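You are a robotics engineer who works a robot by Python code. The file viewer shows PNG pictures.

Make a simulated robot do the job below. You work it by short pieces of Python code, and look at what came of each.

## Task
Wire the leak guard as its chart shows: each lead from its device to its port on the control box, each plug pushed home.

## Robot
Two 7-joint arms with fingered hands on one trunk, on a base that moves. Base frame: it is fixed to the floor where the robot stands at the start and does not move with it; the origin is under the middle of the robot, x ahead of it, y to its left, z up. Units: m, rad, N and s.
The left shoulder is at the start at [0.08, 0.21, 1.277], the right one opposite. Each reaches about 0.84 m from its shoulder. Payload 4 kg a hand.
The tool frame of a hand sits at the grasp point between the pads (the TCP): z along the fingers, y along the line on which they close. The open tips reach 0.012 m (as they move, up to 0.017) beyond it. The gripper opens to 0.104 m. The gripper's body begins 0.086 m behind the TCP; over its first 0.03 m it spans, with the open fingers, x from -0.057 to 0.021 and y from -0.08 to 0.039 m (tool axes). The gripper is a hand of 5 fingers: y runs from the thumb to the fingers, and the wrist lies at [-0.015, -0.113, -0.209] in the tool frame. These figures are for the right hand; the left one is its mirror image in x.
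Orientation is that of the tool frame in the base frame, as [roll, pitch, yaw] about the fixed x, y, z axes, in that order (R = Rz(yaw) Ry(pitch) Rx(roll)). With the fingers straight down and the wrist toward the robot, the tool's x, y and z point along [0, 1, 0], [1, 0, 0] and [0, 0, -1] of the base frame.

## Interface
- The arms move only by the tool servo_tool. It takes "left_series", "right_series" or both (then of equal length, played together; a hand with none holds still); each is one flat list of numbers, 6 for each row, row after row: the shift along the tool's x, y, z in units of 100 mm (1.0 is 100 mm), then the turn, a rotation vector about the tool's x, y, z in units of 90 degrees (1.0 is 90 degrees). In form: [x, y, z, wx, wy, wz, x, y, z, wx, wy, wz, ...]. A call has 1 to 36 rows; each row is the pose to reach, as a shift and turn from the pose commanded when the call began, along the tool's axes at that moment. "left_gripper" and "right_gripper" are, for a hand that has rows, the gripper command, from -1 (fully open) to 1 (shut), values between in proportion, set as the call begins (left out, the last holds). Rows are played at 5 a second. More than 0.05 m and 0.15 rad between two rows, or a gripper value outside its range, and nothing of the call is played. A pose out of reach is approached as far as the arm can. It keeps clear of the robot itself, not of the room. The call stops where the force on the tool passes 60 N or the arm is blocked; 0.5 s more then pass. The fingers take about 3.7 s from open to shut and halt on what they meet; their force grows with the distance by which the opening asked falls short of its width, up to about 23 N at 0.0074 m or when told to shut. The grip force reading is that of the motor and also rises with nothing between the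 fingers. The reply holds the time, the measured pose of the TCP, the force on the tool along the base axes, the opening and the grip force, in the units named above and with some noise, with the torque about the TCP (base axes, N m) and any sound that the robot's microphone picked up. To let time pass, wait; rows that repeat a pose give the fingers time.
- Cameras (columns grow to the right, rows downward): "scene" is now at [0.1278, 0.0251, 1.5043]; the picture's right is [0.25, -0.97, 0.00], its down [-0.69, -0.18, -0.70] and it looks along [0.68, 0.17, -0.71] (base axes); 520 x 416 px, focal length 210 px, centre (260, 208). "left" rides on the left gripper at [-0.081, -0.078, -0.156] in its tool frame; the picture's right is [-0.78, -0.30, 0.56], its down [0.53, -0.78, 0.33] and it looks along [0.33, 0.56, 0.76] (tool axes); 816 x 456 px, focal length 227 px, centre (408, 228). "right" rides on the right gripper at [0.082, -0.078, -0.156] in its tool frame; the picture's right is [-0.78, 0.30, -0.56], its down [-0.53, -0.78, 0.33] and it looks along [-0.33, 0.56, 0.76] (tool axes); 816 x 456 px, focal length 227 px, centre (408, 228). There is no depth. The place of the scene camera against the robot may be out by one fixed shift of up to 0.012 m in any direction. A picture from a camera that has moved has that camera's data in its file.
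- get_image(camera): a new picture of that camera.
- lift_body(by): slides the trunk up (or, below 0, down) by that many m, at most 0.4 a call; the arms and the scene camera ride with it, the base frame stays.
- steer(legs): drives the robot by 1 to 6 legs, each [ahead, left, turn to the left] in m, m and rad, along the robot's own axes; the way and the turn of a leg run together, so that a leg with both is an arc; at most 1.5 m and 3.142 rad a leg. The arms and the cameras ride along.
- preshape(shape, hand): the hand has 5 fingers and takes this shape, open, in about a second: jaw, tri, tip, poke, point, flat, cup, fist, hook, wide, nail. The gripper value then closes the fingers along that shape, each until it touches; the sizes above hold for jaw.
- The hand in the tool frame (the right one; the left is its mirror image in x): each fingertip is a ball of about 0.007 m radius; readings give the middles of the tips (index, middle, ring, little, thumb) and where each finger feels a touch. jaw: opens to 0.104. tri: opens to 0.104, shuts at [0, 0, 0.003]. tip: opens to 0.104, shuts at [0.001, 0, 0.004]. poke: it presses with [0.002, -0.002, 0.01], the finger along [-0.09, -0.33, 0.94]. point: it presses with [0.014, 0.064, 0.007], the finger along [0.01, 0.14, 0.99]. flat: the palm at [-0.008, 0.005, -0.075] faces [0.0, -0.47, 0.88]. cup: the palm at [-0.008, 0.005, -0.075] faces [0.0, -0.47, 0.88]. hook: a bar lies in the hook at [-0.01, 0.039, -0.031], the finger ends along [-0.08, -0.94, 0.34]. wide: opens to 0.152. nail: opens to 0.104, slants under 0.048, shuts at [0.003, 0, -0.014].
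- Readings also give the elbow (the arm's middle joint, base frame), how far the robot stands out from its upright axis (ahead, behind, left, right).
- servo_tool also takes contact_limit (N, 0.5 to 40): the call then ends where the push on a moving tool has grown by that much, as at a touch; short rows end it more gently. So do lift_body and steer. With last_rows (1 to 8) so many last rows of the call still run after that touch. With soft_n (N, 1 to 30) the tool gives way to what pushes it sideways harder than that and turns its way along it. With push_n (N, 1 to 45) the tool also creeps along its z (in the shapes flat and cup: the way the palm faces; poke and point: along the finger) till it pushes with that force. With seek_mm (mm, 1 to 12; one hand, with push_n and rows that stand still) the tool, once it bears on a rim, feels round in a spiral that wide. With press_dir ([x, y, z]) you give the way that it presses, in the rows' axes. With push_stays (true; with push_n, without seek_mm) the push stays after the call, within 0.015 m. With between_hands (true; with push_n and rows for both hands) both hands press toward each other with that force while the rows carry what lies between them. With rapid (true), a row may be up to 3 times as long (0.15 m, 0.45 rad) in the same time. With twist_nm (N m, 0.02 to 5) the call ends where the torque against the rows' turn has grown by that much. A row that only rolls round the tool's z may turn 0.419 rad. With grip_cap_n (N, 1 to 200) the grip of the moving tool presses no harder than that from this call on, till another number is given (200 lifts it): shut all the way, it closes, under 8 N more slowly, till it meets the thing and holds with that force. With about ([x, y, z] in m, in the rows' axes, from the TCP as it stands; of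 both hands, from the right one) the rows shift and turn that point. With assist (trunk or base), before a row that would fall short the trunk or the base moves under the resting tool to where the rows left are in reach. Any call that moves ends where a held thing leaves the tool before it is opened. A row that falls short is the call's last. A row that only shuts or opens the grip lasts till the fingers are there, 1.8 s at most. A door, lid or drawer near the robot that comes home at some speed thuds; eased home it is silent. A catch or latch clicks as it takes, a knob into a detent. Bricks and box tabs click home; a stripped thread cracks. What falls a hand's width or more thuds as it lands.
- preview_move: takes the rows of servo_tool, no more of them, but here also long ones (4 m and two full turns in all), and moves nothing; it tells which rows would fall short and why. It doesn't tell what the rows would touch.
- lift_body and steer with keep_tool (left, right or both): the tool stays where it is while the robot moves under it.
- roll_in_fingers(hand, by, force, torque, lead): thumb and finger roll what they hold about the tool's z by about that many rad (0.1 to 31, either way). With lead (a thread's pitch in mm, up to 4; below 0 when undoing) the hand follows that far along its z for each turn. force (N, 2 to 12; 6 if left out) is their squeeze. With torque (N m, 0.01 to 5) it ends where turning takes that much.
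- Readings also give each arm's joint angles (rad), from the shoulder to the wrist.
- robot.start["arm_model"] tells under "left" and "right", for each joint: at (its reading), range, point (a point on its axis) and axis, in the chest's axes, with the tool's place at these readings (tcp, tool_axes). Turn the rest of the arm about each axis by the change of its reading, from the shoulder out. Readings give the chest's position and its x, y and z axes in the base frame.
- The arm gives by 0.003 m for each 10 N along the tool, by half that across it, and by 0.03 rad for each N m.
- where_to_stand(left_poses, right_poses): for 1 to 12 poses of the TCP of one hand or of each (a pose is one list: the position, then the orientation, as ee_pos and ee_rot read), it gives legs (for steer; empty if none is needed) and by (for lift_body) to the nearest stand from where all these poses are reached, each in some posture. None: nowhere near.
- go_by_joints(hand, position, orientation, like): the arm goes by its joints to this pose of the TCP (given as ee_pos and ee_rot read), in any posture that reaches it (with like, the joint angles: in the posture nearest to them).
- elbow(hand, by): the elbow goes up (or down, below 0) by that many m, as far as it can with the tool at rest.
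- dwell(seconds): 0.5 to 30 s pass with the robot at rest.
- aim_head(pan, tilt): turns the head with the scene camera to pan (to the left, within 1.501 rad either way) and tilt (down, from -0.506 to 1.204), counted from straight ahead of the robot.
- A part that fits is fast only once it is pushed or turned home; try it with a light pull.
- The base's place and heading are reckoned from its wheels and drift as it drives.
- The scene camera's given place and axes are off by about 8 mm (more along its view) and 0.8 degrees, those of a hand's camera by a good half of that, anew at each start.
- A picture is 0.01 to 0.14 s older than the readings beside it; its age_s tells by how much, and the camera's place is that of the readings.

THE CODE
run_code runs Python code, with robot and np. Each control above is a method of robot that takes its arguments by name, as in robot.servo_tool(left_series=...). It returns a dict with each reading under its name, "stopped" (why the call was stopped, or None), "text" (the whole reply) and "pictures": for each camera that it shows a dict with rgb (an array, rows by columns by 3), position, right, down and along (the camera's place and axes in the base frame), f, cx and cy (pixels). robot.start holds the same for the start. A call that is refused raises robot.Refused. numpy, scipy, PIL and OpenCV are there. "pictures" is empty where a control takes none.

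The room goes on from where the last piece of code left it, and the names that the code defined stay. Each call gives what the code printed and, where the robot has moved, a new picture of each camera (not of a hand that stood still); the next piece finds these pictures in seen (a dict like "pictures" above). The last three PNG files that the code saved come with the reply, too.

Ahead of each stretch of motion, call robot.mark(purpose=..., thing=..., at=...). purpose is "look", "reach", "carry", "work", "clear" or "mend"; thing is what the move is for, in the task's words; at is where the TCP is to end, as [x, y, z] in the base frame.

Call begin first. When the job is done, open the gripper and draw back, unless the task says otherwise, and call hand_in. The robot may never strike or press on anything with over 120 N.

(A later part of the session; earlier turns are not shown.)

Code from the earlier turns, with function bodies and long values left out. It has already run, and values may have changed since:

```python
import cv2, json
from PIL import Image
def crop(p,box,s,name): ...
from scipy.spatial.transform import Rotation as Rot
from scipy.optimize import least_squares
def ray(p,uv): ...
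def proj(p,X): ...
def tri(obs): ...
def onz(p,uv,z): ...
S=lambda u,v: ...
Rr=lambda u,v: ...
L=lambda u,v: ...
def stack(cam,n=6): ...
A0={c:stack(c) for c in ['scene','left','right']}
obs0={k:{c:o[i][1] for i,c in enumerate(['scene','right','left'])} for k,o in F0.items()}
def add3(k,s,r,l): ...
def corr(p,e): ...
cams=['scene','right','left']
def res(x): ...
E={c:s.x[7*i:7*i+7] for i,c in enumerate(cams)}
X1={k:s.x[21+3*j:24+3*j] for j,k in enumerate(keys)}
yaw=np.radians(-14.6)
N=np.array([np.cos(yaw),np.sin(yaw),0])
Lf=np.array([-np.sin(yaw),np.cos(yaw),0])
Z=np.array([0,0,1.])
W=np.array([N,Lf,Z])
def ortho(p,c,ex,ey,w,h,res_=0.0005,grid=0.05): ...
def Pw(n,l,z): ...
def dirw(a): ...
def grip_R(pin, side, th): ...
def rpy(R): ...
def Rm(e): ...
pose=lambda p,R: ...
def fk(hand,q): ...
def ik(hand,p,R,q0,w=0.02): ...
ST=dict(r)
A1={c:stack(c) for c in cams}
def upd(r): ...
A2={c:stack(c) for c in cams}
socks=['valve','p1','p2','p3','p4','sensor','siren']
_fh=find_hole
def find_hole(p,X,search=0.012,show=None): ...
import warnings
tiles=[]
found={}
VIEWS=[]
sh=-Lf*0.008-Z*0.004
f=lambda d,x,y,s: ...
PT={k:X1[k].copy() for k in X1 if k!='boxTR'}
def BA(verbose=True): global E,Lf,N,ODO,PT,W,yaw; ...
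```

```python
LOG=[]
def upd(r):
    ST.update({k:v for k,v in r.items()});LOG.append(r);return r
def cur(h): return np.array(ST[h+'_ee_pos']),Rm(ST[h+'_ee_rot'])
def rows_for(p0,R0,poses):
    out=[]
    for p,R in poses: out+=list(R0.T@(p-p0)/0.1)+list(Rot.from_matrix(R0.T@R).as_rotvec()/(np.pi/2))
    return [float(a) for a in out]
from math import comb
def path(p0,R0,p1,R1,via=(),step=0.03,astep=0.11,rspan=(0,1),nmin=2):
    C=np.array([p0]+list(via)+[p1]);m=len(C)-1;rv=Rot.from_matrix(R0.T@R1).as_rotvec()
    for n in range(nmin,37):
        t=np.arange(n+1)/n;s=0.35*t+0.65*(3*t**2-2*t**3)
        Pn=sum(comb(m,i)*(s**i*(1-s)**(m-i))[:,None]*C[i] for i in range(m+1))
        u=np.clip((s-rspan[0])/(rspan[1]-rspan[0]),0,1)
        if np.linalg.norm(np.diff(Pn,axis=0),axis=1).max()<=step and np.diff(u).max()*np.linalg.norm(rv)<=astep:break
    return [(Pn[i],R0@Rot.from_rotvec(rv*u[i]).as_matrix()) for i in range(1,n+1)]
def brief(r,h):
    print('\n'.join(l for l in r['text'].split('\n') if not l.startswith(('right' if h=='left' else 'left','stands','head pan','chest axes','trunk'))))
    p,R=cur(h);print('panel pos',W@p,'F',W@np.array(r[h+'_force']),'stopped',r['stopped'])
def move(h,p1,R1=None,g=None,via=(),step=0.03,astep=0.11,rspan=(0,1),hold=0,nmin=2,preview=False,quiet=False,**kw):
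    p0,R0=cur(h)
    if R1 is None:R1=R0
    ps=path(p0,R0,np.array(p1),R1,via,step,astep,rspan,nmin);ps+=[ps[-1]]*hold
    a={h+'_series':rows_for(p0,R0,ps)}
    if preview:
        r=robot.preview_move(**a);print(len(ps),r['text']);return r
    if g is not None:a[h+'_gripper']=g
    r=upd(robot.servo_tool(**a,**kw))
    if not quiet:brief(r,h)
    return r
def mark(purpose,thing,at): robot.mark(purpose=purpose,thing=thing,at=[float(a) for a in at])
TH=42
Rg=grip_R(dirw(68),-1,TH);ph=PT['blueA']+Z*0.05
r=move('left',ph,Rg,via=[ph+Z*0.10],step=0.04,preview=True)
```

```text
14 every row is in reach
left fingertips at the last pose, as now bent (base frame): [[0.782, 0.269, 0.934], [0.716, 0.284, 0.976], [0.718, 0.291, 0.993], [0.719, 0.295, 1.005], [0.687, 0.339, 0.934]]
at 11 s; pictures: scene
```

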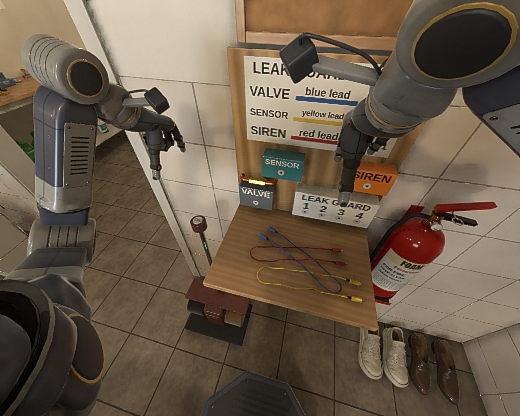

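```python
mark('reach','blue lead, first plug',PT['blueA'])
r=move('left',ph,Rg,g=0.33,via=[ph+Z*0.10],step=0.04)
A3=stack('left',4)
crop(A3,(250,100,570,400),4,'a.png')
```

```text
clock: 14.8
left_ee_pos: [0.7332, 0.302, 0.9362]
left_ee_rot: [-3.14, -0.732, 0.932]
left_force: [0.5, 0.5, 0.1]
left_moment: [0.0, 0.01, -0.02]
left_width: 0.0325
left_grip_force: 0.1
left_shape: tip
left_fingertips: [[-0.0003, 0.024, 0.0034], [0.0089, -0.0037, -0.047], [0.0251, -0.0066, -0.0558], [0.0373, -0.0086, -0.0608], [0.0001, -0.026, 0.0026]]
left_joint angles: [0.363, 1.054, -1.679, 1.506, 0.117, -1.468, 0.67]
left_elbow: [0.544, 0.5676, 1.1307]
left joints allow a turn about the tool's z of: [2.443, -2.094]
robot x, y, heading: [0.1575, 0.334, -0.246]
chest position: [0.1606, 0.3287, 1.2765]
panel pos [0.6347 0.4753 0.9362] F [0.3595 0.6089 0.1   ] stopped None
at 15 s; pictures: scene, left, a.png
```

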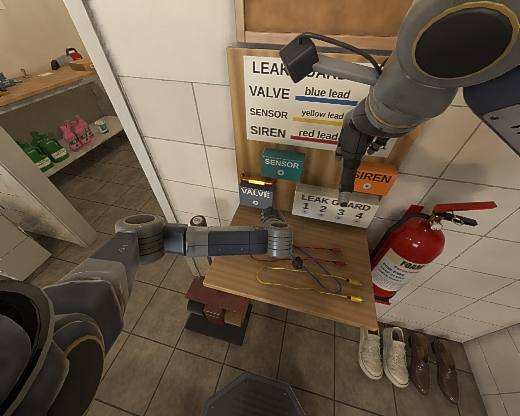

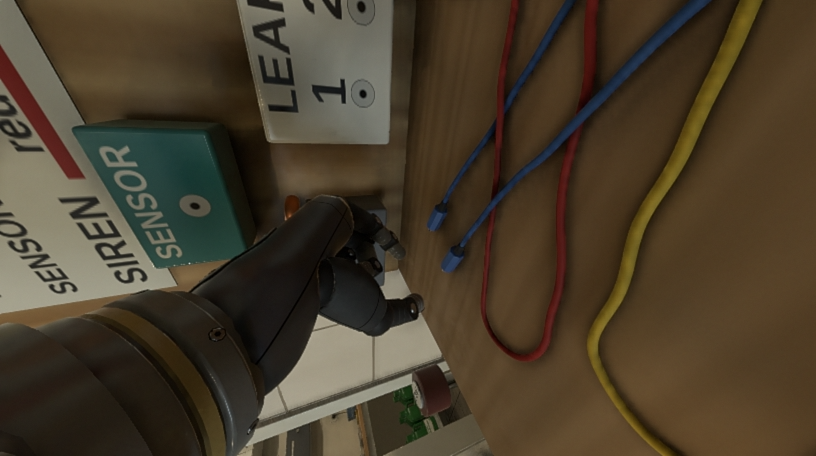

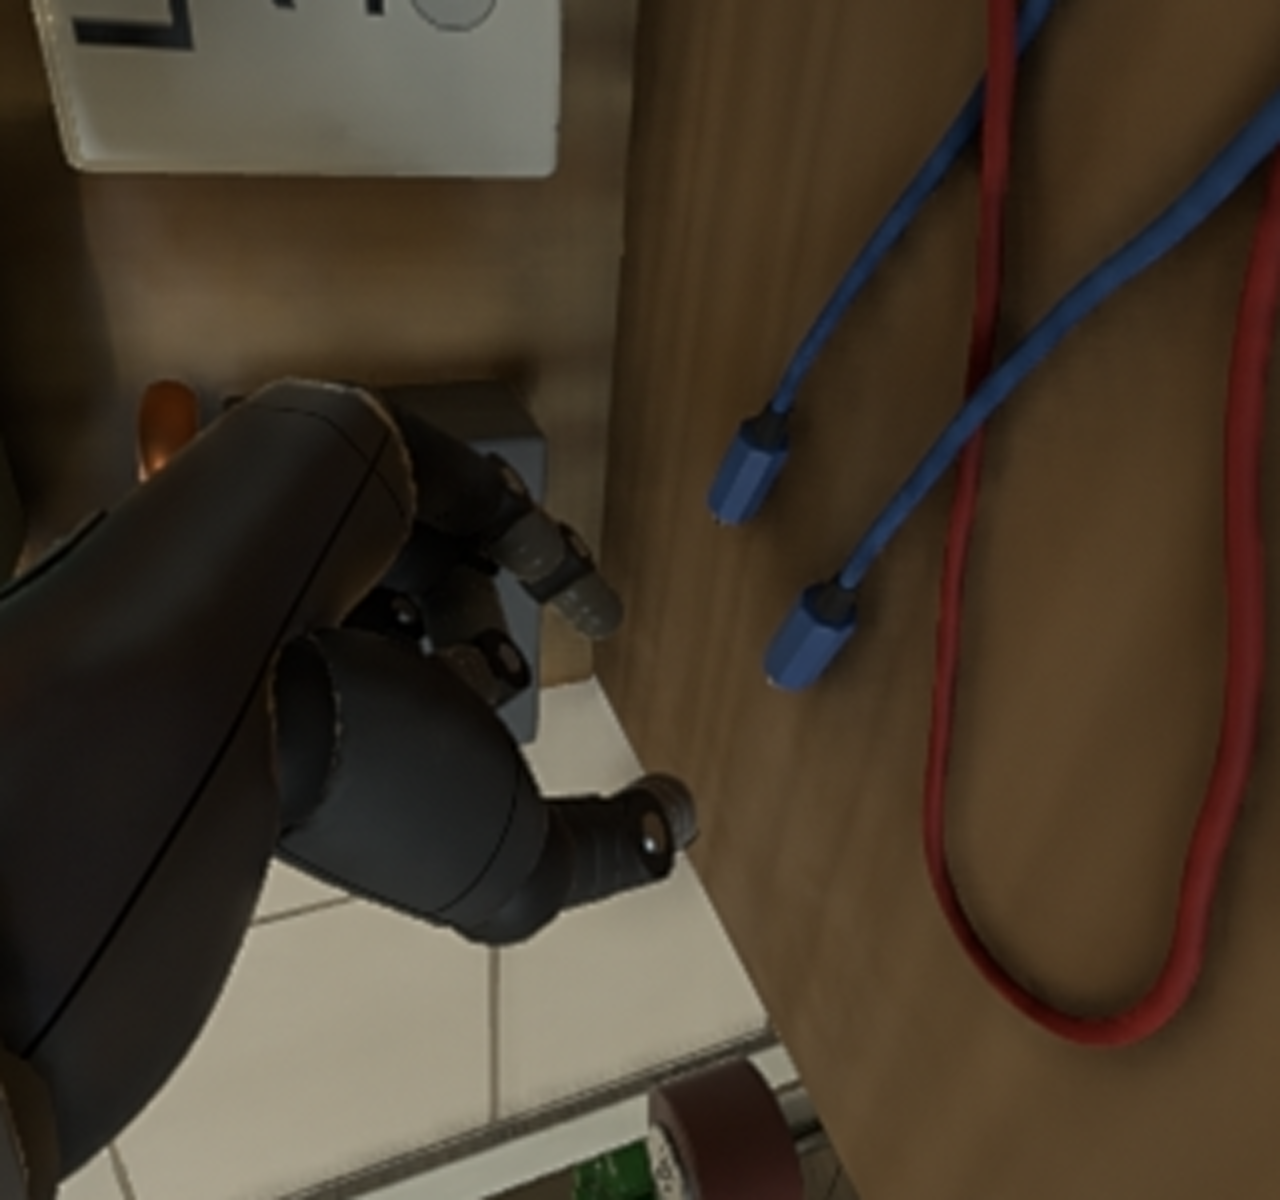

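```python
def addview(cam,p,ks,extra={},search=0.005):
    row=[];o=dict(extra)
    for k in ks:
        uv,pk=find_hole(corr(p,E[cam]),PT[k],search,row)
        if uv is not None:o[k]=uv
    v=dict(cam=cam,p=p,obs=o,old=False);VIEWS.append(v)
    if row:Image.fromarray(np.hstack(row)).save('h.png')
    return v
def cv_(v):
    e=E[v['cam']].copy();e[:6]+=v.get('e',0);return corr(v['p'],e)
v3=addview('left',A3,['p1','p2','sensor'],f(dict(blueA=(810,638),blueB=(749,472)),250,100,4))
BA()
def plug_pts(c,d,Lb=0.030,af=0.015,pin=0.008):
    d=d/np.linalg.norm(d);s=np.cross(Z,d);s/=np.linalg.norm(s);u=np.cross(d,s)
    a=np.radians(22.5+45*np.arange(8));ring=(np.cos(a)[:,None]*s+np.sin(a)[:,None]*u)*af/2/np.cos(np.pi/8)
    return c+d*Lb/2+ring,c-d*Lb/2+ring,np.array([c+d*Lb/2,c+d*(Lb/2+pin)])
def overlay(p,ctr,half=30,s=10,plugs=(),pts=(),gain=1.5,balls=()):
    u,v=np.round(proj(p,ctr)).astype(int);x0,y0=u-half,v-half
    M=np.array([[1/s,0,x0+0.5/s-0.5],[0,1/s,y0+0.5/s-0.5]])
    im=cv2.warpAffine(p['rgb'],M,(2*half*s,2*half*s),flags=cv2.INTER_CUBIC|cv2.WARP_INVERSE_MAP)
    im=np.clip(im*float(gain),0,255).astype(np.uint8)
    T=lambda X:np.round((proj(p,X)-[x0,y0])*s).astype(np.int32)
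    for c,d in plugs:
        a,b,pn=plug_pts(c,d)
        cv2.polylines(im,[cv2.convexHull(T(np.vstack([a,b])))],True,(0,255,0),1);cv2.polylines(im,[T(b)],True,(0,255,0),1);cv2.polylines(im,[T(pn)],False,(255,0,255),1)
    for X in pts:cv2.drawMarker(im,tuple(int(a) for a in T(X)),(255,255,0),cv2.MARKER_CROSS,10,1)
    for X in balls:cv2.circle(im,tuple(int(a) for a in T(X)),int(0.007/((X-p['position'])@p['along'])*p['f']*s),(0,255,255),1)
    return im,(x0,y0)
def tips(h):
    p,R=cur(h);t=np.array(ST[h+'_fingertips']);return [p+R@t[0],p+R@t[4]]
pl=[(PT['blueA'],dirw(68)),(PT['blueB'],dirw(66))]
ims=[overlay(cv_(v),(PT['blueA']+PT['blueB'])/2,35,9,pl)[0] for v in (v3,VIEWS[5],VIEWS[4])]
ims.append(overlay(cv_(v3),cur('left')[0],45,7,balls=tips('left'),pts=[cur('left')[0]],gain=2)[0])
Image.fromarray(np.vstack([np.hstack(ims[:2]),np.hstack(ims[2:])])).save('a.png')
```

```text
cost 37.175015199174545 366 yaw -14.291842907171388 odo [ 0.0017  0.0061  0.0002 -0.0001 -0.0002 -0.0021]
scene [ 0.0099  0.0077 -0.0007 -0.0015  0.0079 -0.0037 -0.0002] [0.0033 0.0029 0.0042 0.0033 0.0035 0.003  0.0027]
right [-0.0031 -0.0038 -0.0016  0.0048  0.0023 -0.0036 -0.0013] [0.0033 0.0025 0.0034 0.0027 0.0028 0.0031 0.0028]
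left [ 0.0032 -0.006  -0.0044  0.0014  0.0008  0.0004  0.0009] [0.0017 0.0035 0.0033 0.0032 0.0021 0.0027 0.0023]
sensor [0.7436 0.4428 1.1007] [0.0037 0.0032 0.002 ]
valve [0.744  0.5271 0.946 ] [0.0038 0.0029 0.0021]
siren [0.7438 0.1834 1.101 ] [0.0036 0.004  0.0022]
p1 [0.7439 0.3427 0.9464] [0.0037 0.0035 0.0021]
p2 [0.7439 0.2832 0.9465] [0.0036 0.0037 0.0021]
p3 [0.7439 0.223  0.9463] [0.0036 0.0039 0.0021]
p4 [0.7439 0.1631 0.9465] [0.0036 0.0041 0.0021]
blueA [0.6415 0.4709 0.8858] [0.0037 0.0028 0.0021]
blueB [0.6805 0.4465 0.8856] [0.0038 0.003  0.0022]
redA [0.6484 0.2153 0.888 ] [0.0036 0.0038 0.0026]
redB [0.599  0.2035 0.8894] [0.0037 0.0037 0.0033]
yelA [0.5451 0.1617 0.8878] [0.0036 0.0038 0.0032]
yelB [0.493  0.16   0.8887] [0.0035 0.0037 0.0031]
shelfFR [0.4303 0.106  0.8756] [0.0035 0.0038 0.0034]
shelfFL [0.4332 0.6115 0.874 ] [0.004  0.0046 0.0058]
redbarL [0.7961 0.4303 1.1969] [0.008  0.0034 0.0035]
[('s', 1.0), ('r', 0.8), ('l', 0.6), ('s', 0.2), ('r', 0.1), ('l', 0.2), ('s', 0.6), ('r', 0.4), ('l', 0.5), ('l', 0.4)]
at 15 s; pictures: h.png, a.png
```

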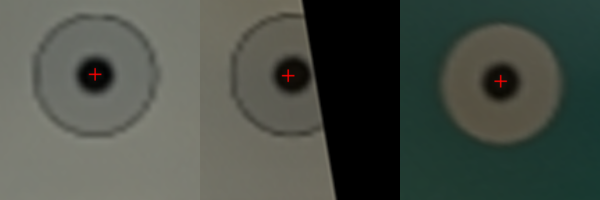

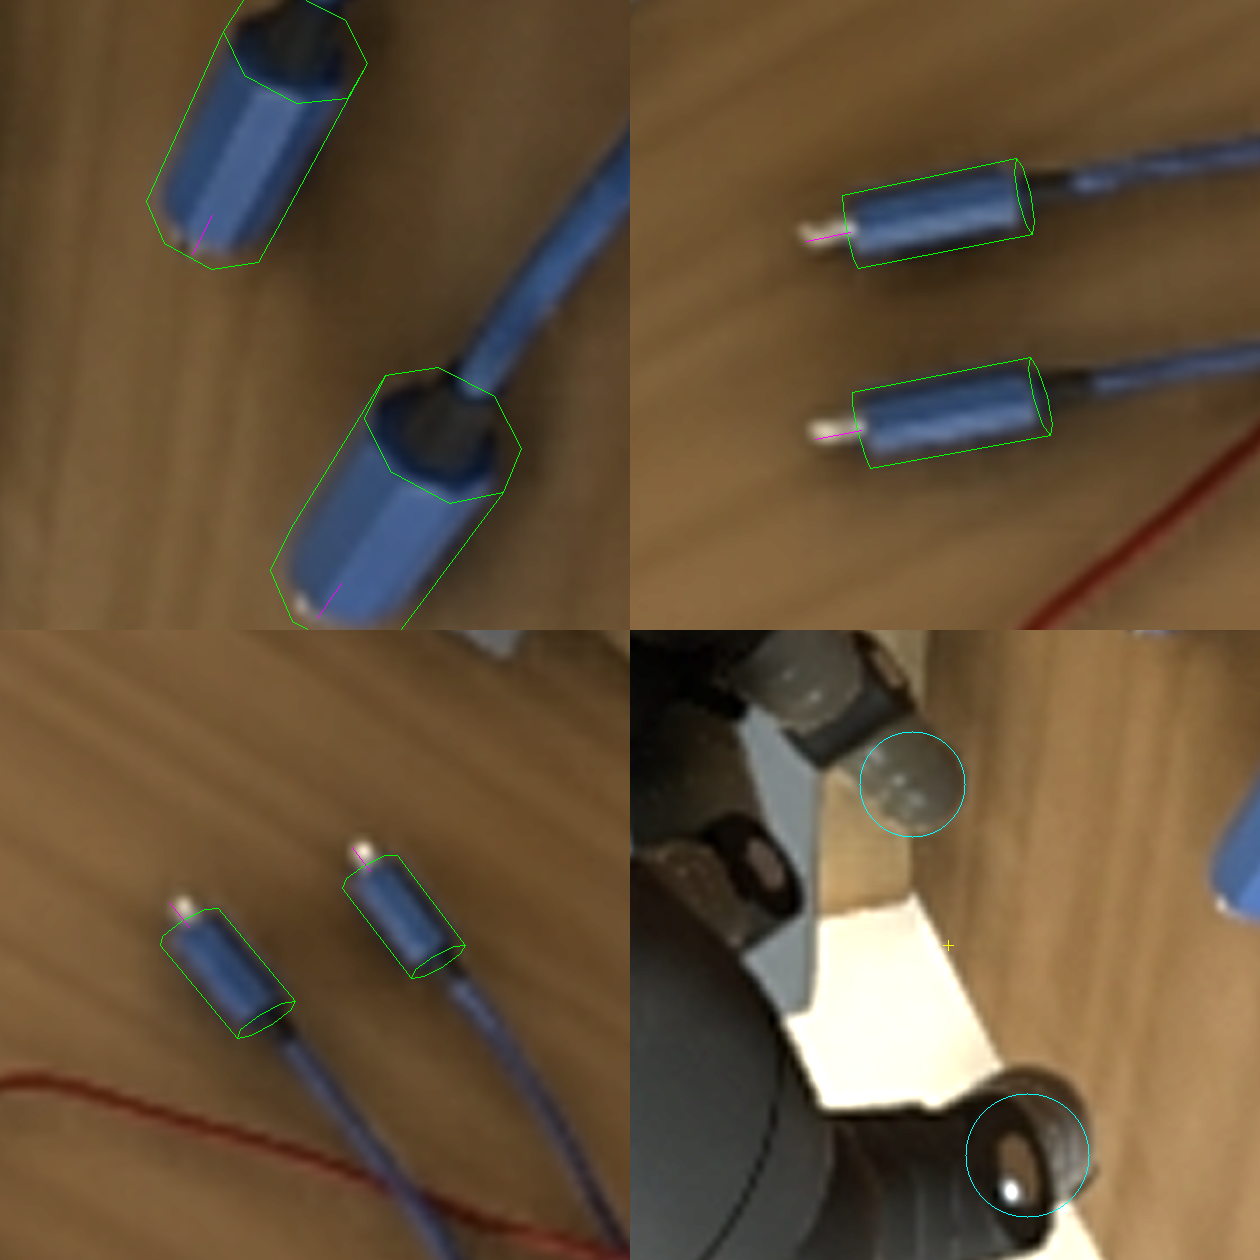

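```python
import inspect
v3['obs'].pop('p2')
_,(x0,y0)=overlay(cv_(v3),cur('left')[0],45,7)
t=tips('left')
FIX=[('left',A3,t[0],np.array([x0+(905-630)/7,y0+(770-630)/7])),('left',A3,t[1],np.array([x0+(1030-630)/7,y0+(1130-630)/7]))]
ZC=[]
def BA(verbose=True):
    global E,PT,ODO,yaw,N,Lf,W
    ks=list(PT);nv=len(VIEWS);o1=21+6+1;o2=o1+6*nv
    x0=np.concatenate([E[c] for c in cams]+[ODO,[yaw]]+[v.get('e',np.zeros(6)) for v in VIEWS]+[PT[k] for k in ks])
    idx={k:i for i,k in enumerate(ks)}
    for v in VIEWS:
        v['ii']=[idx[k] for k in v['obs']];v['uv']=np.array(list(v['obs'].values()));v['w']=np.array([1/0.2 if k in socks else 1/0.5 for k in v['obs']])[:,None]
    si=[idx[k] for k in socks];fi=[idx[k] for k in ks if k.startswith('f_')]
    pi=[idx[k] for k in ['blueA','blueB','redA','redB','yelA','yelB']]
    def pr(x,i,v,X):
        c=cams.index(v['cam']);e=x[7*c:7*c+7].copy();e[:6]+=x[o1+6*i:o1+6*i+6]
        Y=X[v['ii']]
        if v['old']:Y=Rot.from_rotvec(x[24:27]).apply(Y)+x[21:24]
        return proj(corr(v['p'],e),Y)-v['uv']
    def fx(x):
        out=[]
        for c,p,X,uv in FIX:
            i=cams.index(c);out.append(proj(corr(p,x[7*i:7*i+7]),X)-uv)
        return np.array(out)
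    def res(x):
        r=[];X=x[o2:].reshape(-1,3)
        for i,c in enumerate(cams):
            e=x[7*i:7*i+7];s=1 if c=='scene' else .5
            r+=[e[:3]/(0.008*s),e[3:6]/(0.010*s),[e[6]/0.002]]
        r.append(x[21:27]/np.array([.02,.02,.0005,.0005,.0005,.03]))
        for i,v in enumerate(VIEWS):
            r+=[x[o1+6*i:o1+6*i+6]/np.array([.0005]*3+[.001]*3),(pr(x,i,v,X)*v['w']).ravel()]
        d=X[si]@np.array([np.cos(x[27]),np.sin(x[27]),0]);r.append((d-d.mean())/0.0003)
        z=X[si[1:5],2];r.append((z-z.mean())/0.0003)
        z=X[pi,2];r.append((z-z.mean())/0.001)
        r.append(X[fi,2]/0.003);r.append(fx(x).ravel()/0.7)
        r.append([(X[idx[k]]@a-b)/sg for k,a,b,sg in ZC])
        return np.concatenate(r)
    s=least_squares(res,x0,loss='soft_l1',x_scale=0.001,max_nfev=25);x=s.x
    E={c:x[7*i:7*i+7] for i,c in enumerate(cams)};ODO=x[21:27];yaw=x[27]
    N=np.array([np.cos(yaw),np.sin(yaw),0]);Lf=np.array([-np.sin(yaw),np.cos(yaw),0]);W=np.array([N,Lf,Z])
    X=x[o2:].reshape(-1,3);PT={k:X[i] for k,i in idx.items()}
    sd=np.sqrt(np.diag(np.linalg.pinv(s.jac.T@s.jac)))
    for i,v in enumerate(VIEWS):v['e']=x[o1+6*i:o1+6*i+6]
    if verbose:
        print('cost',s.cost,len(s.fun),'yaw',np.degrees(yaw))
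        for i,c in enumerate(cams):print(c,E[c],sd[7*i:7*i+7])
        for k in ks:
            if k in socks or k[:-1] in('blue','red','yel'):print(k,W@PT[k],sd[o2+3*idx[k]:o2+3*idx[k]+3])
        print([ (v['cam'][0],round(float(np.abs(pr(x,i,v,X)).max()),1)) for i,v in enumerate(VIEWS)],np.round(fx(x),1).tolist())
BA()
def plug_pts(c,d,Lb=0.029,af=0.013,pin=0.010):
    d=d/np.linalg.norm(d);s=np.cross(Z,d);s/=np.linalg.norm(s);u=np.cross(d,s)
    a=np.radians(22.5+45*np.arange(8));ring=(np.cos(a)[:,None]*s+np.sin(a)[:,None]*u)*af/2/np.cos(np.pi/8)
    return c+d*Lb/2+ring,c-d*Lb/2+ring,np.array([c+d*Lb/2,c+d*(Lb/2+pin)])
pl=[(PT['blueA'],dirw(65.5)),(PT['blueB'],dirw(64.5))]
ims=[overlay(cv_(v),PT['blueA'],22,14,pl)[0] for v in (v3,VIEWS[5],VIEWS[4],VIEWS[2])]
Image.fromarray(np.vstack([np.hstack(ims[:2]),np.hstack(ims[2:])])).save('a.png')
for r_ in [robot.start]+LOG:
  for h in('left','right'):
    if h in r_['pictures']:
        p=r_['pictures'][h];R=Rm(r_[h+'_ee_rot']);print(h,R.T@(np.array(p['position'])-r_[h+'_ee_pos']),R.T@p['right'],R.T@p['along'])
print(A3['position'],LOG[-1]['pictures']['left']['position'],robot.get_image(camera='left')['pictures']['left']['position'])
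```

```text
cost 37.06591415532126 374 yaw -14.439956870387102
scene [ 0.0084  0.0093 -0.0023 -0.0018  0.0082 -0.0018 -0.0003] [0.0024 0.0023 0.0035 0.003  0.0031 0.0029 0.0019]
right [-0.0043 -0.002  -0.0033  0.0038  0.0016 -0.0019 -0.001 ] [0.0023 0.0017 0.0022 0.0026 0.0023 0.0029 0.0021]
left [ 0.0035 -0.0038 -0.0057  0.0017  0.0006  0.0026  0.0002] [0.0008 0.0009 0.0024 0.0027 0.0018 0.0026 0.0017]
sensor [0.7394 0.445  1.1008] [0.0013 0.0014 0.0013]
valve [0.7396 0.5295 0.9463] [0.0013 0.0012 0.0013]
siren [0.7395 0.1859 1.1011] [0.0019 0.002  0.0014]
p1 [0.7395 0.3455 0.9469] [0.0015 0.0016 0.0011]
p2 [0.7395 0.2856 0.9468] [0.0016 0.0018 0.0011]
p3 [0.7396 0.2257 0.9467] [0.0018 0.0019 0.0011]
p4 [0.7395 0.1659 0.9469] [0.0019 0.0021 0.0012]
blueA [0.6369 0.473  0.8871] [0.0017 0.0012 0.0012]
blueB [0.6758 0.4488 0.887 ] [0.0017 0.0013 0.0013]
redA [0.6444 0.2177 0.888 ] [0.0021 0.0019 0.0015]
redB [0.5959 0.2058 0.8879] [0.0022 0.0019 0.0016]
yelA [0.5414 0.1642 0.8876] [0.0023 0.002  0.0016]
yelB [0.4895 0.1623 0.8878] [0.0023 0.002  0.0016]
[('s', 1.0), ('r', 0.8), ('l', 0.6), ('s', 0.2), ('r', 0.1), ('l', 0.1), ('s', 0.6), ('r', 0.4), ('l', 0.6), ('l', 0.6)] [[0.9, -0.4], [-0.6, 0.4]]
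left [-0.0802 -0.078  -0.1545] [-0.7769 -0.2976  0.5548] [0.3313 0.5559 0.7623]
right [ 0.0816 -0.0773 -0.1551] [-0.7762  0.2951 -0.5571] [-0.3343  0.5566  0.7606]
Traceback (most recent call last):
  File "code15", line 65, in <module>
    print(A3['position'],LOG[-1]['pictures']['left']['position'],robot.get_image(camera='left')['pictures']['left']['position'])
                         ~~~~~~~~~~~~~~~~~~~^^^^^^^^
KeyError: 'left'
at 15 s; pictures: a.png
```

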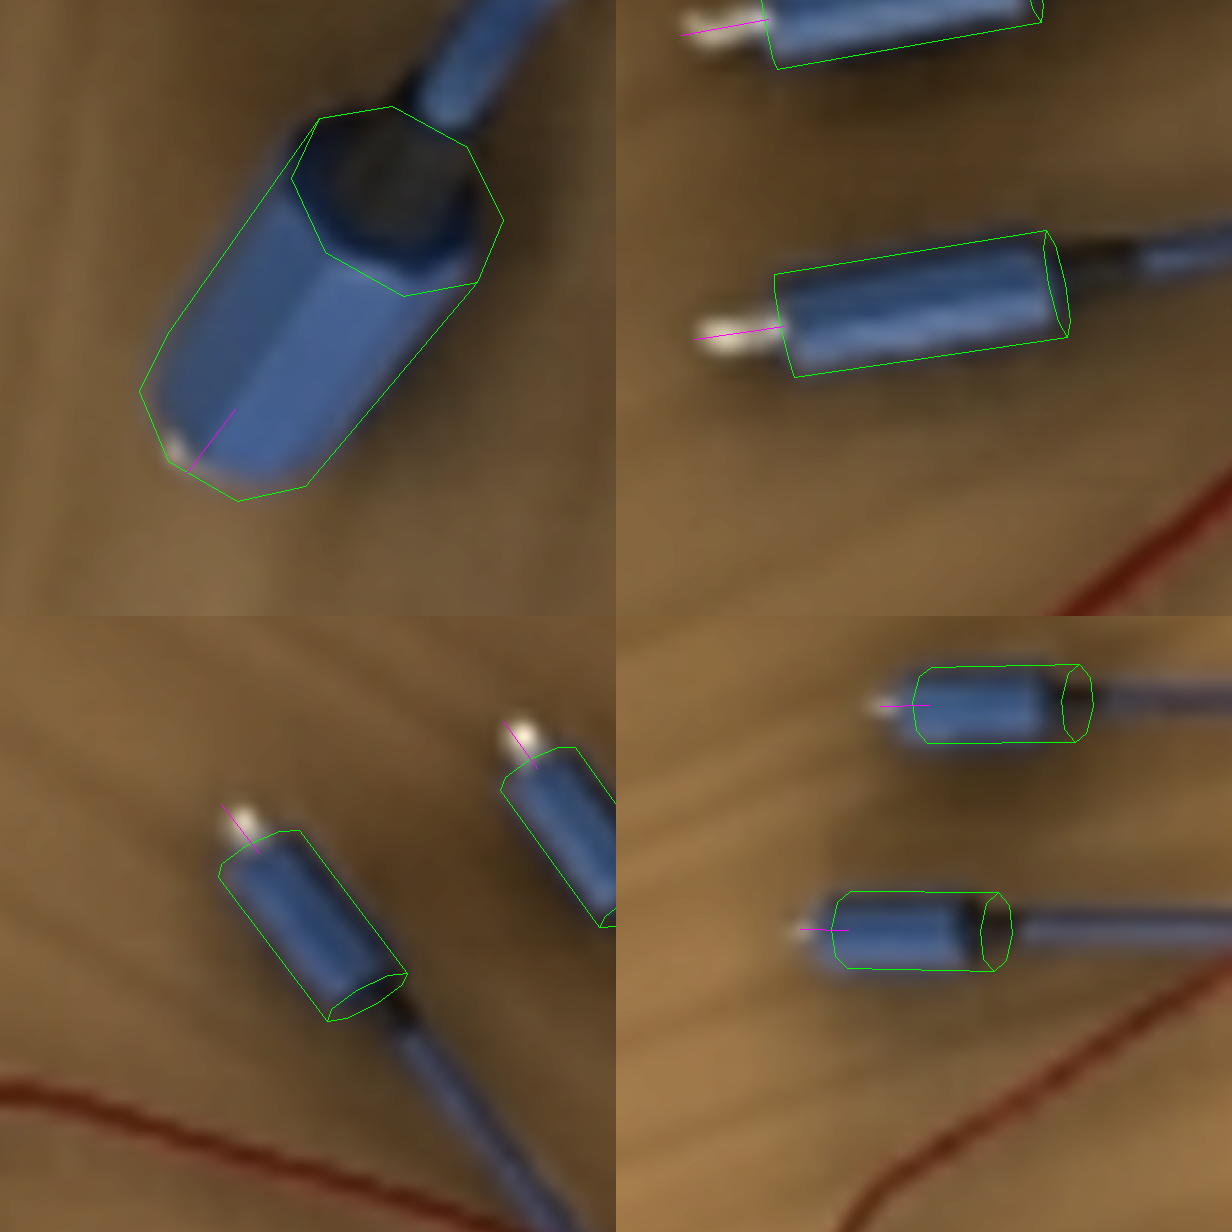

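```python
PIN=np.array([0,-0.0007,0.003])
dA=dirw(66);Rg=grip_R(dA,-1,TH)
pg=PT['blueA']-0.002*dA+Z*0.0007-Rg@PIN
r=move('left',pg+Z*0.008,Rg,step=0.015)
A4=stack('left',3)
v4=addview('left',A4,['p1','sensor'])
q=cv_(v4);print({k:proj(q,PT[k])-uv for k,uv in v4['obs'].items()})
a=overlay(q,PT['blueA'],40,9,[(PT['blueA'],dA)],balls=tips('left'),gain=2)[0];b=overlay(q,PT['blueA'],20,18,gain=2.5)[0]
Image.fromarray(np.hstack([a,b])).save('a.png')
p,R=cur('left');print(R.T@(np.array(A4['position'])-p),R.T@A4['right'],R.T@A4['along'],W@(p-pg))
```

```text
clock: 15.9
left_ee_pos: [0.733, 0.294, 0.8977]
left_ee_rot: [-3.14, -0.737, 0.908]
left_force: [0.8, 0.0, -1.1]
left_moment: [-0.03, -0.02, 0.0]
left_width: 0.0325
left_grip_force: 0.1
left_shape: tip
left_fingertips: [[-0.0003, 0.024, 0.0034], [0.0089, -0.0037, -0.047], [0.0251, -0.0066, -0.0558], [0.0373, -0.0086, -0.0608], [0.0001, -0.026, 0.0026]]
left_joint angles: [0.337, 0.993, -1.719, 1.415, 0.049, -1.386, 0.709]
left_elbow: [0.5366, 0.5567, 1.1152]
left joints allow a turn about the tool's z of: [2.269, -1.745]
robot x, y, heading: [0.1575, 0.334, -0.246]
chest position: [0.1607, 0.3286, 1.2765]
panel pos [0.6365 0.4675 0.8977] F [ 0.7747  0.1995 -1.1   ] stopped None
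{'p1': array([1.8189, 0.9563]), 'sensor': array([2.0149, 0.9196])}
[-0.08   -0.0776 -0.1553] [-0.7753 -0.2975  0.5572] [0.332  0.5587 0.7601] [ 0.0006 -0.0016  0.0077]
at 16 s; pictures: scene, left, h.png, a.png
```

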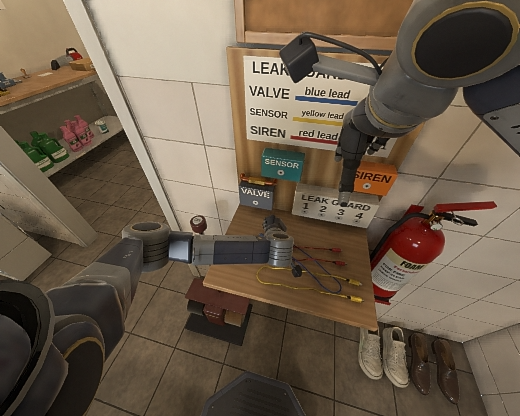

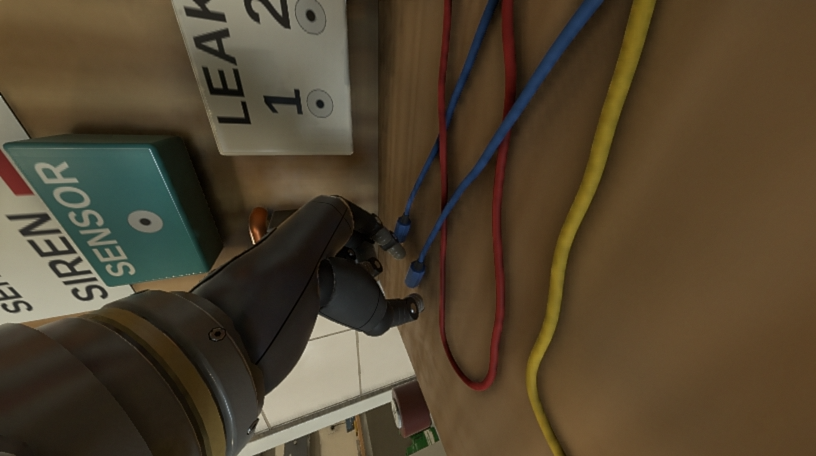

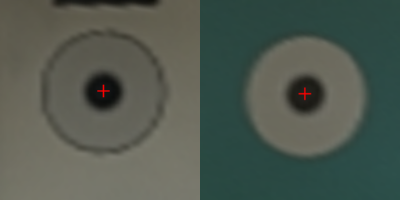

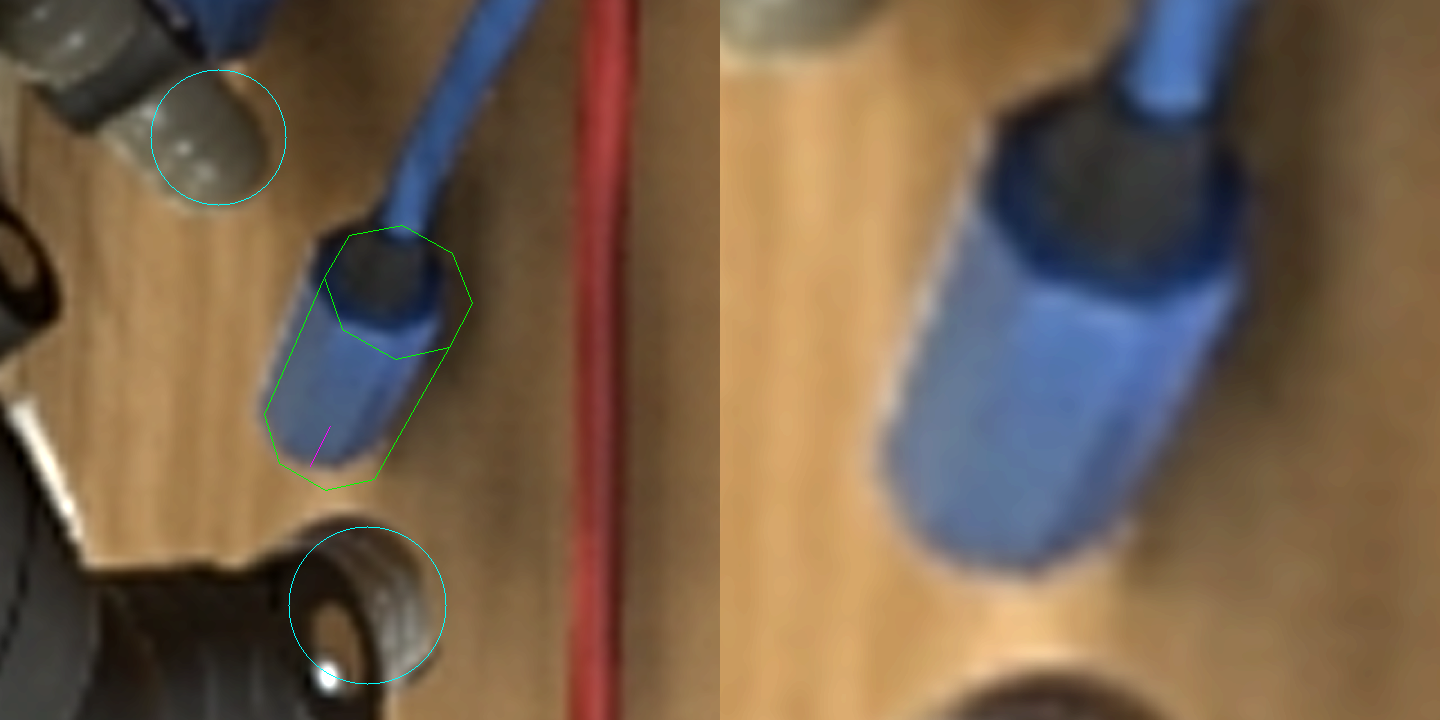

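```python
import time
print(A4['position'],A4['along'],A4['age_s'])
for i in range(3):
    pp=robot.get_image(camera='left')['pictures']['left'];q=corr(pp,E['left'])
    print(pp['position'],pp['along'],pp['right'],pp['age_s'],[(find_hole(q,PT[k],0.005)[0],proj(q,PT[k])) for k in('p1','sensor')])
    time.sleep(0.3)
print(v4['obs']);print(LOG[-1]['pictures'].keys(),seen.keys(),seen['left']['position'])
```

```text
[0.5713 0.2126 0.959 ] [ 0.9054  0.2539 -0.3404] 0.022
[0.5713 0.2126 0.959 ] [ 0.9054  0.2539 -0.3404] [-0.3582  0.026  -0.9333] 0.022 [(array([320.1866, 104.0263]), array([322.0185, 104.9881])), (array([145.3621, 221.9161]), array([147.3473, 222.826 ]))]
[0.5713 0.2126 0.959 ] [ 0.9054  0.2539 -0.3404] [-0.3582  0.026  -0.9333] 0.022 [(array([320.2001, 104.0405]), array([322.0185, 104.9881])), (array([145.3546, 221.9193]), array([147.3473, 222.826 ]))]
[0.5713 0.2126 0.959 ] [ 0.9054  0.2539 -0.3404] [-0.3582  0.026  -0.9333] 0.022 [(array([320.2046, 104.0474]), array([322.0185, 104.9881])), (array([145.3106, 221.9007]), array([147.3473, 222.826 ]))]
{'p1': array([320.1996, 104.0317]), 'sensor': array([145.3325, 221.9063])}
dict_keys([]) dict_keys(['scene', 'right', 'left']) [0.5713 0.2126 0.959 ]
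at 16 s; pictures: none, as the robot has not moved
```

```python
def mk_mount(sx,px):
    r_=np.array([-0.7762,-0.2965*sx,0.5562*sx]);a=np.array([0.3325*sx,0.557,0.761]);a/=np.linalg.norm(a);r_-=a*(a@r_);r_/=np.linalg.norm(r_)
    return dict(position=np.array([px,-0.078,-0.1556]),right=r_,along=a,down=np.cross(a,r_),f=227.0,cx=408.0,cy=228.0)
MOUNT={'left':mk_mount(1,-0.0808),'right':mk_mount(-1,0.0817)}
def tool_of(v):
    h=v['cam'];q=cv_(v);m=corr(MOUNT[h],E[h])
    Rq=np.array([q['right'],q['down'],q['along']]).T;Rm_=np.array([m['right'],m['down'],m['along']]).T
    R=Rq@Rm_.T;return q['position']-R@m['position'],R
_,(x0,y0)=overlay(cv_(v4),PT['blueA'],40,9)
ft=np.array(ST['left_fingertips'])
FIX=[('left',MOUNT['left'],ft[0],FIX[0][3]),('left',MOUNT['left'],ft[4],FIX[1][3]),
     ('left',MOUNT['left'],ft[0],np.array([x0+200/9,y0+142/9])),('left',MOUNT['left'],ft[4],np.array([x0+351/9,y0+597/9]))]
print([a[3] for a in FIX])
v4['obs']['blueA']=np.array([x0+351/9,y0+346/9]);v4['obs']['p2']=find_hole(cv_(v4),PT['p2'],0.004)[0]
import types
BA=types.FunctionType(BA.__code__,globals(),'BA',(True,))
SIGV=np.array([.0008]*3+[.0025]*3)
def BA(verbose=True):
    global E,PT,ODO,yaw,N,Lf,W
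    ks=list(PT);nv=len(VIEWS);o1=21+6+1;o2=o1+6*nv
    x0=np.concatenate([E[c] for c in cams]+[ODO,[yaw]]+[v.get('e',np.zeros(6)) for v in VIEWS]+[PT[k] for k in ks])
    idx={k:i for i,k in enumerate(ks)}
    for v in VIEWS:
        v['ii']=[idx[k] for k in v['obs']];v['uv']=np.array(list(v['obs'].values()));v['w']=np.array([1/0.15 if k in socks else 1/0.5 for k in v['obs']])[:,None]
    si=[idx[k] for k in socks];fi=[idx[k] for k in ks if k.startswith('f_')]
    pi=[idx[k] for k in ['blueA','blueB','redA','redB','yelA','yelB']]
    cache={}
    def pr(x,i,v,X):
        c=cams.index(v['cam']);e=x[7*c:7*c+7].copy();e[:6]+=x[o1+6*i:o1+6*i+6]
        Y=X[v['ii']]
        if v['old']:Y=Rot.from_rotvec(x[24:27]).apply(Y)+x[21:24]
        key=(i,e.tobytes())
        if key not in cache:cache[key]=corr(v['p'],e)
        return proj(cache[key],Y)-v['uv']
    def fx(x):
        Qm={c:corr(MOUNT[c],x[7*cams.index(c):7*cams.index(c)+7]) for c in MOUNT}
        return np.array([proj(Qm[c],X)-uv for c,p,X,uv in FIX])
    def res(x):
        r=[];X=x[o2:].reshape(-1,3)
        for i,c in enumerate(cams):
            e=x[7*i:7*i+7];s=1 if c=='scene' else .5
            r+=[e[:3]/(0.008*s),e[3:6]/(0.010*s),[e[6]/0.002]]
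        r.append(x[21:27]/np.array([.02,.02,.0005,.0005,.0005,.03]))
        for i,v in enumerate(VIEWS):
            r+=[x[o1+6*i:o1+6*i+6]/SIGV,(pr(x,i,v,X)*v['w']).ravel()]
        d=X[si]@np.array([np.cos(x[27]),np.sin(x[27]),0]);r.append((d-d.mean())/0.0003)
        z=X[si[1:5],2];r.append((z-z.mean())/0.0002)
        z=X[pi,2];r.append((z-z.mean())/0.001)
        r.append(X[fi,2]/0.003);r.append(fx(x).ravel()/0.8)
        r.append([(X[idx[k]]@a-b)/sg for k,a,b,sg in ZC])
        return np.concatenate(r)
    s=least_squares(res,x0,loss='soft_l1',x_scale=0.001,max_nfev=25);x=s.x
    E={c:x[7*i:7*i+7] for i,c in enumerate(cams)};ODO=x[21:27];yaw=x[27]
    N=np.array([np.cos(yaw),np.sin(yaw),0]);Lf=np.array([-np.sin(yaw),np.cos(yaw),0]);W=np.array([N,Lf,Z])
    X=x[o2:].reshape(-1,3);PT={k:X[i] for k,i in idx.items()}
    sd=np.sqrt(np.diag(np.linalg.pinv(s.jac.T@s.jac)))
    for i,v in enumerate(VIEWS):v['e']=x[o1+6*i:o1+6*i+6]
    if verbose:
        print('cost',s.cost,len(s.fun),'yaw',np.degrees(yaw))
        for i,c in enumerate(cams):print(c,E[c],sd[7*i:7*i+7])
        for k in ks:
            if k in socks or k[:-1] in('blue','red','yel'):print(k,W@PT[k],sd[o2+3*idx[k]:o2+3*idx[k]+3])
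        print([ (v['cam'][0],round(float(np.abs(pr(x,i,v,X)).max()),1)) for i,v in enumerate(VIEWS)],np.round(fx(x),1).tolist())
BA()
pt,Rt=tool_of(v4);print(v3['e'],v4['e'],W@pt,W@cur('left')[0],'plug - pinch',W@(PT['blueA']-pt-Rt@PIN))
```

```text
[array([397.2857, 251.    ]), array([415.1429, 302.4286]), array([398.2222, 251.7778]), array([415.    , 302.3333])]
cost 37.50431626166346 392 yaw -14.3916509287953
scene [ 0.0097  0.0103 -0.0026 -0.0009  0.0072 -0.0018 -0.0003] [0.0023 0.0023 0.0034 0.0032 0.0032 0.0032 0.0019]
right [-0.0036 -0.0011 -0.003   0.0044  0.001  -0.0018 -0.0011] [0.0022 0.0016 0.0021 0.0028 0.0025 0.0031 0.0021]
left [ 0.0045 -0.0039 -0.0062  0.0015  0.0001  0.0026  0.0002] [0.0006 0.0009 0.0022 0.0029 0.0021 0.0026 0.0016]
sensor [0.7396 0.4436 1.1008] [0.0013 0.0014 0.0013]
valve [0.7398 0.5281 0.9465] [0.0013 0.0012 0.0013]
siren [0.7397 0.1845 1.101 ] [0.0019 0.0019 0.0014]
p1 [0.7397 0.344  0.9467] [0.0015 0.0015 0.0012]
p2 [0.7398 0.2842 0.9468] [0.0016 0.0017 0.0012]
p3 [0.7398 0.2243 0.9467] [0.0018 0.0018 0.0012]
p4 [0.7397 0.1646 0.9468] [0.0019 0.002  0.0012]
blueA [0.6377 0.472  0.8863] [0.0016 0.0012 0.0012]
blueB [0.6764 0.4478 0.8864] [0.0017 0.0013 0.0014]
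redA [0.645  0.2165 0.8871] [0.002  0.0019 0.0016]
redB [0.5963 0.2045 0.8872] [0.0021 0.0019 0.0017]
yelA [0.5417 0.1629 0.887 ] [0.0022 0.002  0.0017]
yelB [0.4897 0.161  0.8871] [0.0022 0.002  0.0017]
[('s', 1.0), ('r', 0.8), ('l', 0.6), ('s', 0.2), ('r', 0.0), ('l', 0.0), ('s', 0.6), ('r', 0.5), ('l', 0.4), ('l', 0.3), ('l', 0.3)] [[1.2, -0.0], [-0.5, 0.3], [0.3, -0.8], [-0.3, 0.3]]
[-0.0005 -0.0001 -0.0001  0.0013 -0.0001  0.0003] [ 0.0006  0.0003 -0.0002 -0.0004  0.0013  0.0007] [0.6372 0.4675 0.8974] [0.6369 0.467  0.8977] plug - pinch [ 0.0003  0.0024 -0.0088]
at 16 s; pictures: none, as the robot has not moved
```

```python
def shift(h,d,n,g=None,rv=(0,0,0),hold=0,quiet=False,**kw):
    p0,R0=cur(h);ps=[(p0+np.array(d)*(i+1)/n,Rot.from_rotvec(np.array(rv)*(i+1)/n).as_matrix()@R0) for i in range(n)];ps+=[ps[-1]]*hold
    a={h+'_series':rows_for(p0,R0,ps)}
    if g is not None:a[h+'_gripper']=g
    r=upd(robot.servo_tool(**a,**kw))
    if not quiet:brief(r,h)
    return r
r=shift('left',Pw(-0.0005,0.0006,-0.011),6,contact_limit=2.0)
A5=stack('left',3);q=corr(A5,E['left'])
Image.fromarray(overlay(q,PT['blueA'],45,10,[(PT['blueA'],dA)],gain=2)[0]).save('a.png')
```

```text
clock: 17.5
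left_ee_pos: [0.7335, 0.2953, 0.8908]
left_ee_rot: [3.141, -0.737, 0.91]
left_force: [-0.1, -0.1, -0.2]
left_moment: [0.0, -0.03, 0.02]
left_width: 0.0325
left_grip_force: 0.0
left_shape: tip
left_fingertips: [[-0.0003, 0.024, 0.0034], [0.0089, -0.0037, -0.047], [0.0251, -0.0066, -0.0558], [0.0373, -0.0086, -0.0608], [0.0001, -0.026, 0.0026]]
left_joint angles: [0.344, 0.981, -1.724, 1.407, 0.037, -1.372, 0.714]
left_elbow: [0.5347, 0.5585, 1.1098]
left joints allow a turn about the tool's z of: [2.269, -1.745]
robot x, y, heading: [0.1575, 0.334, -0.246]
chest position: [0.1607, 0.3287, 1.2765]
stopped in row 5 (left hand): the force on the tool changed by as much as was asked; the commanded pose now lies on the row's line, as far along as the tool got
panel pos [0.6371 0.4683 0.8908] F [-0.072  -0.1217 -0.2   ] stopped stopped in row 5 (left hand): the force on the tool changed by as much as was asked; the commanded pose now lies on the row's line, as far along as the tool got
at 18 s; pictures: scene, left, a.png
```

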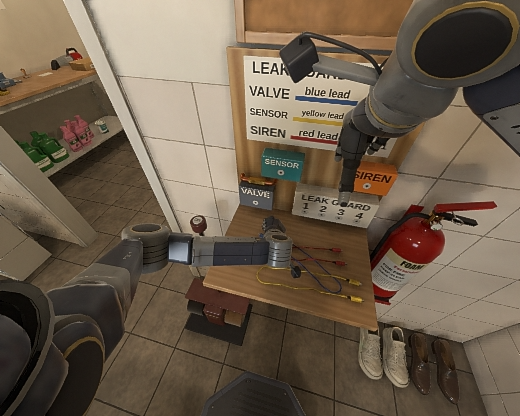

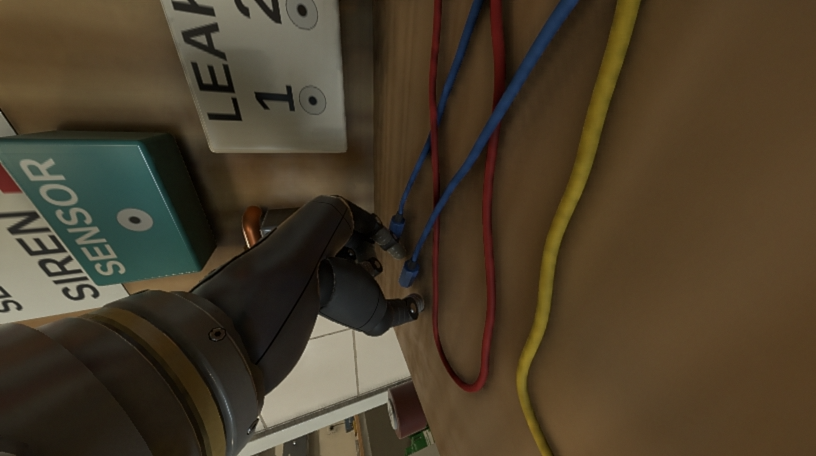

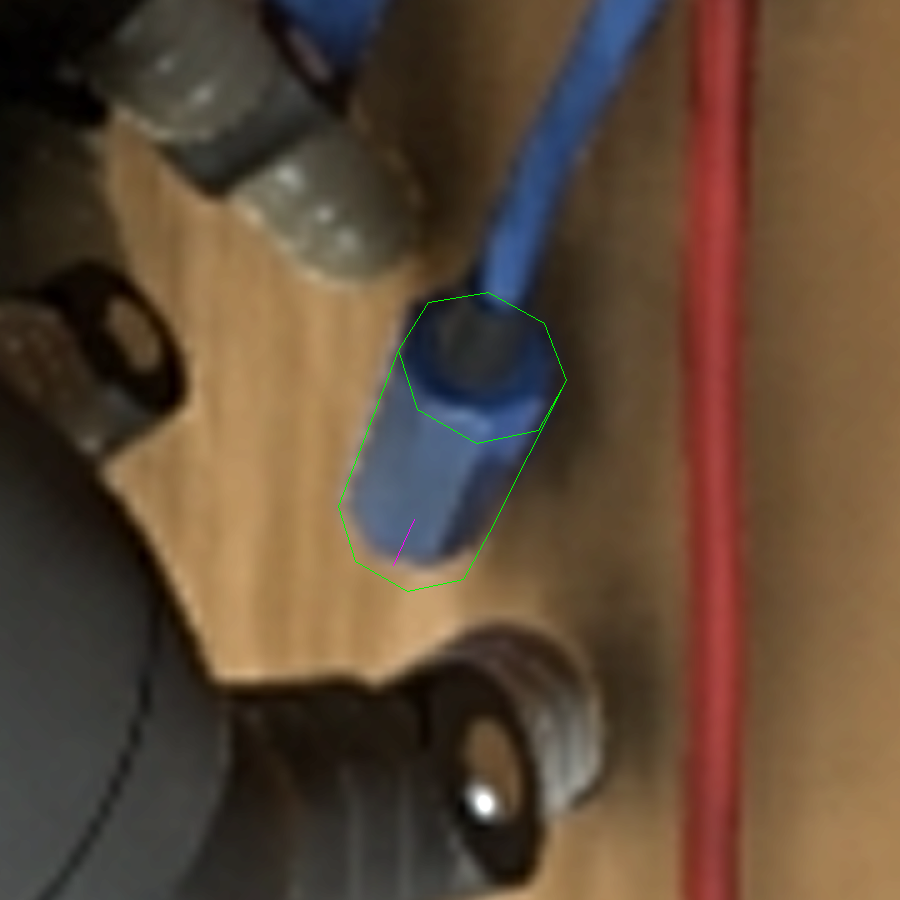

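```python
def tdir(h,d): return [float(a) for a in cur(h)[1].T@np.array(d)]
r=shift('left',[0,0,0],3,push_n=2.0,press_dir=tdir('left',-Z))
r=shift('left',[0,0,0],1,g=1.0,push_n=2.0,press_dir=tdir('left',-Z))
A6=stack('left',3);q=corr(A6,E['left'])
Image.fromarray(overlay(q,PT['blueA'],45,10,[(PT['blueA'],dA)],gain=2)[0]).save('a.png')
```

```text
clock: 18.6
left_ee_pos: [0.7331, 0.2951, 0.8904]
left_ee_rot: [3.141, -0.737, 0.91]
left_force: [-0.7, 0.0, 2.3]
left_mean force: [-0.04, 0.04, 1.63]
left_moment: [0.03, 0.04, -0.02]
left_width: 0.0337
left_grip_force: 0.1
left_shape: tip
left_fingertips: [[-0.0003, 0.024, 0.0034], [0.0089, -0.0037, -0.047], [0.0251, -0.0066, -0.0558], [0.0373, -0.0086, -0.0608], [0.0001, -0.026, 0.0026]]
left_touch: [[-0.0029, 0.0258, 0.012], -, -, -, [-0.003, -0.0291, 0.0116]]
left_joint angles: [0.342, 0.979, -1.724, 1.405, 0.035, -1.372, 0.714]
left_elbow: [0.5328, 0.5591, 1.1138]
left joints allow a turn about the tool's z of: [2.269, -1.745]
robot x, y, heading: [0.1575, 0.334, -0.246]
chest position: [0.1603, 0.3286, 1.2765]
panel pos [0.6367 0.4681 0.8904] F [-0.678 -0.174  2.3  ] stopped None
clock: 20.2
left_ee_pos: [0.7334, 0.2956, 0.8911]
left_ee_rot: [3.141, -0.737, 0.91]
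left_force: [1.1, 0.2, 1.6]
left_moment: [0.02, -0.06, 0.0]
left_width: 0.005
left_grip_force: 22.8
left_shape: tip
left_fingertips: [[-0.0005, 0.0109, 0.005], [0.0087, -0.0033, -0.052], [0.0245, -0.0064, -0.0606], [0.0364, -0.0089, -0.0655], [-0.0004, -0.0121, 0.0023]]
left_touch: [[-0.0018, 0.0075, 0.0052], -, -, -, [-0.0012, -0.0065, 0.0046]]
left_joint angles: [0.344, 0.981, -1.724, 1.407, 0.035, -1.372, 0.714]
left_elbow: [0.5319, 0.5567, 1.1126]
left joints allow a turn about the tool's z of: [2.269, -1.745]
robot x, y, heading: [0.1575, 0.334, -0.246]
chest position: [0.1604, 0.3286, 1.2765]
panel pos [0.6369 0.4686 0.8911] F [1.0158 0.4671 1.6   ] stopped None
at 21 s; pictures: scene, left, a.png
```

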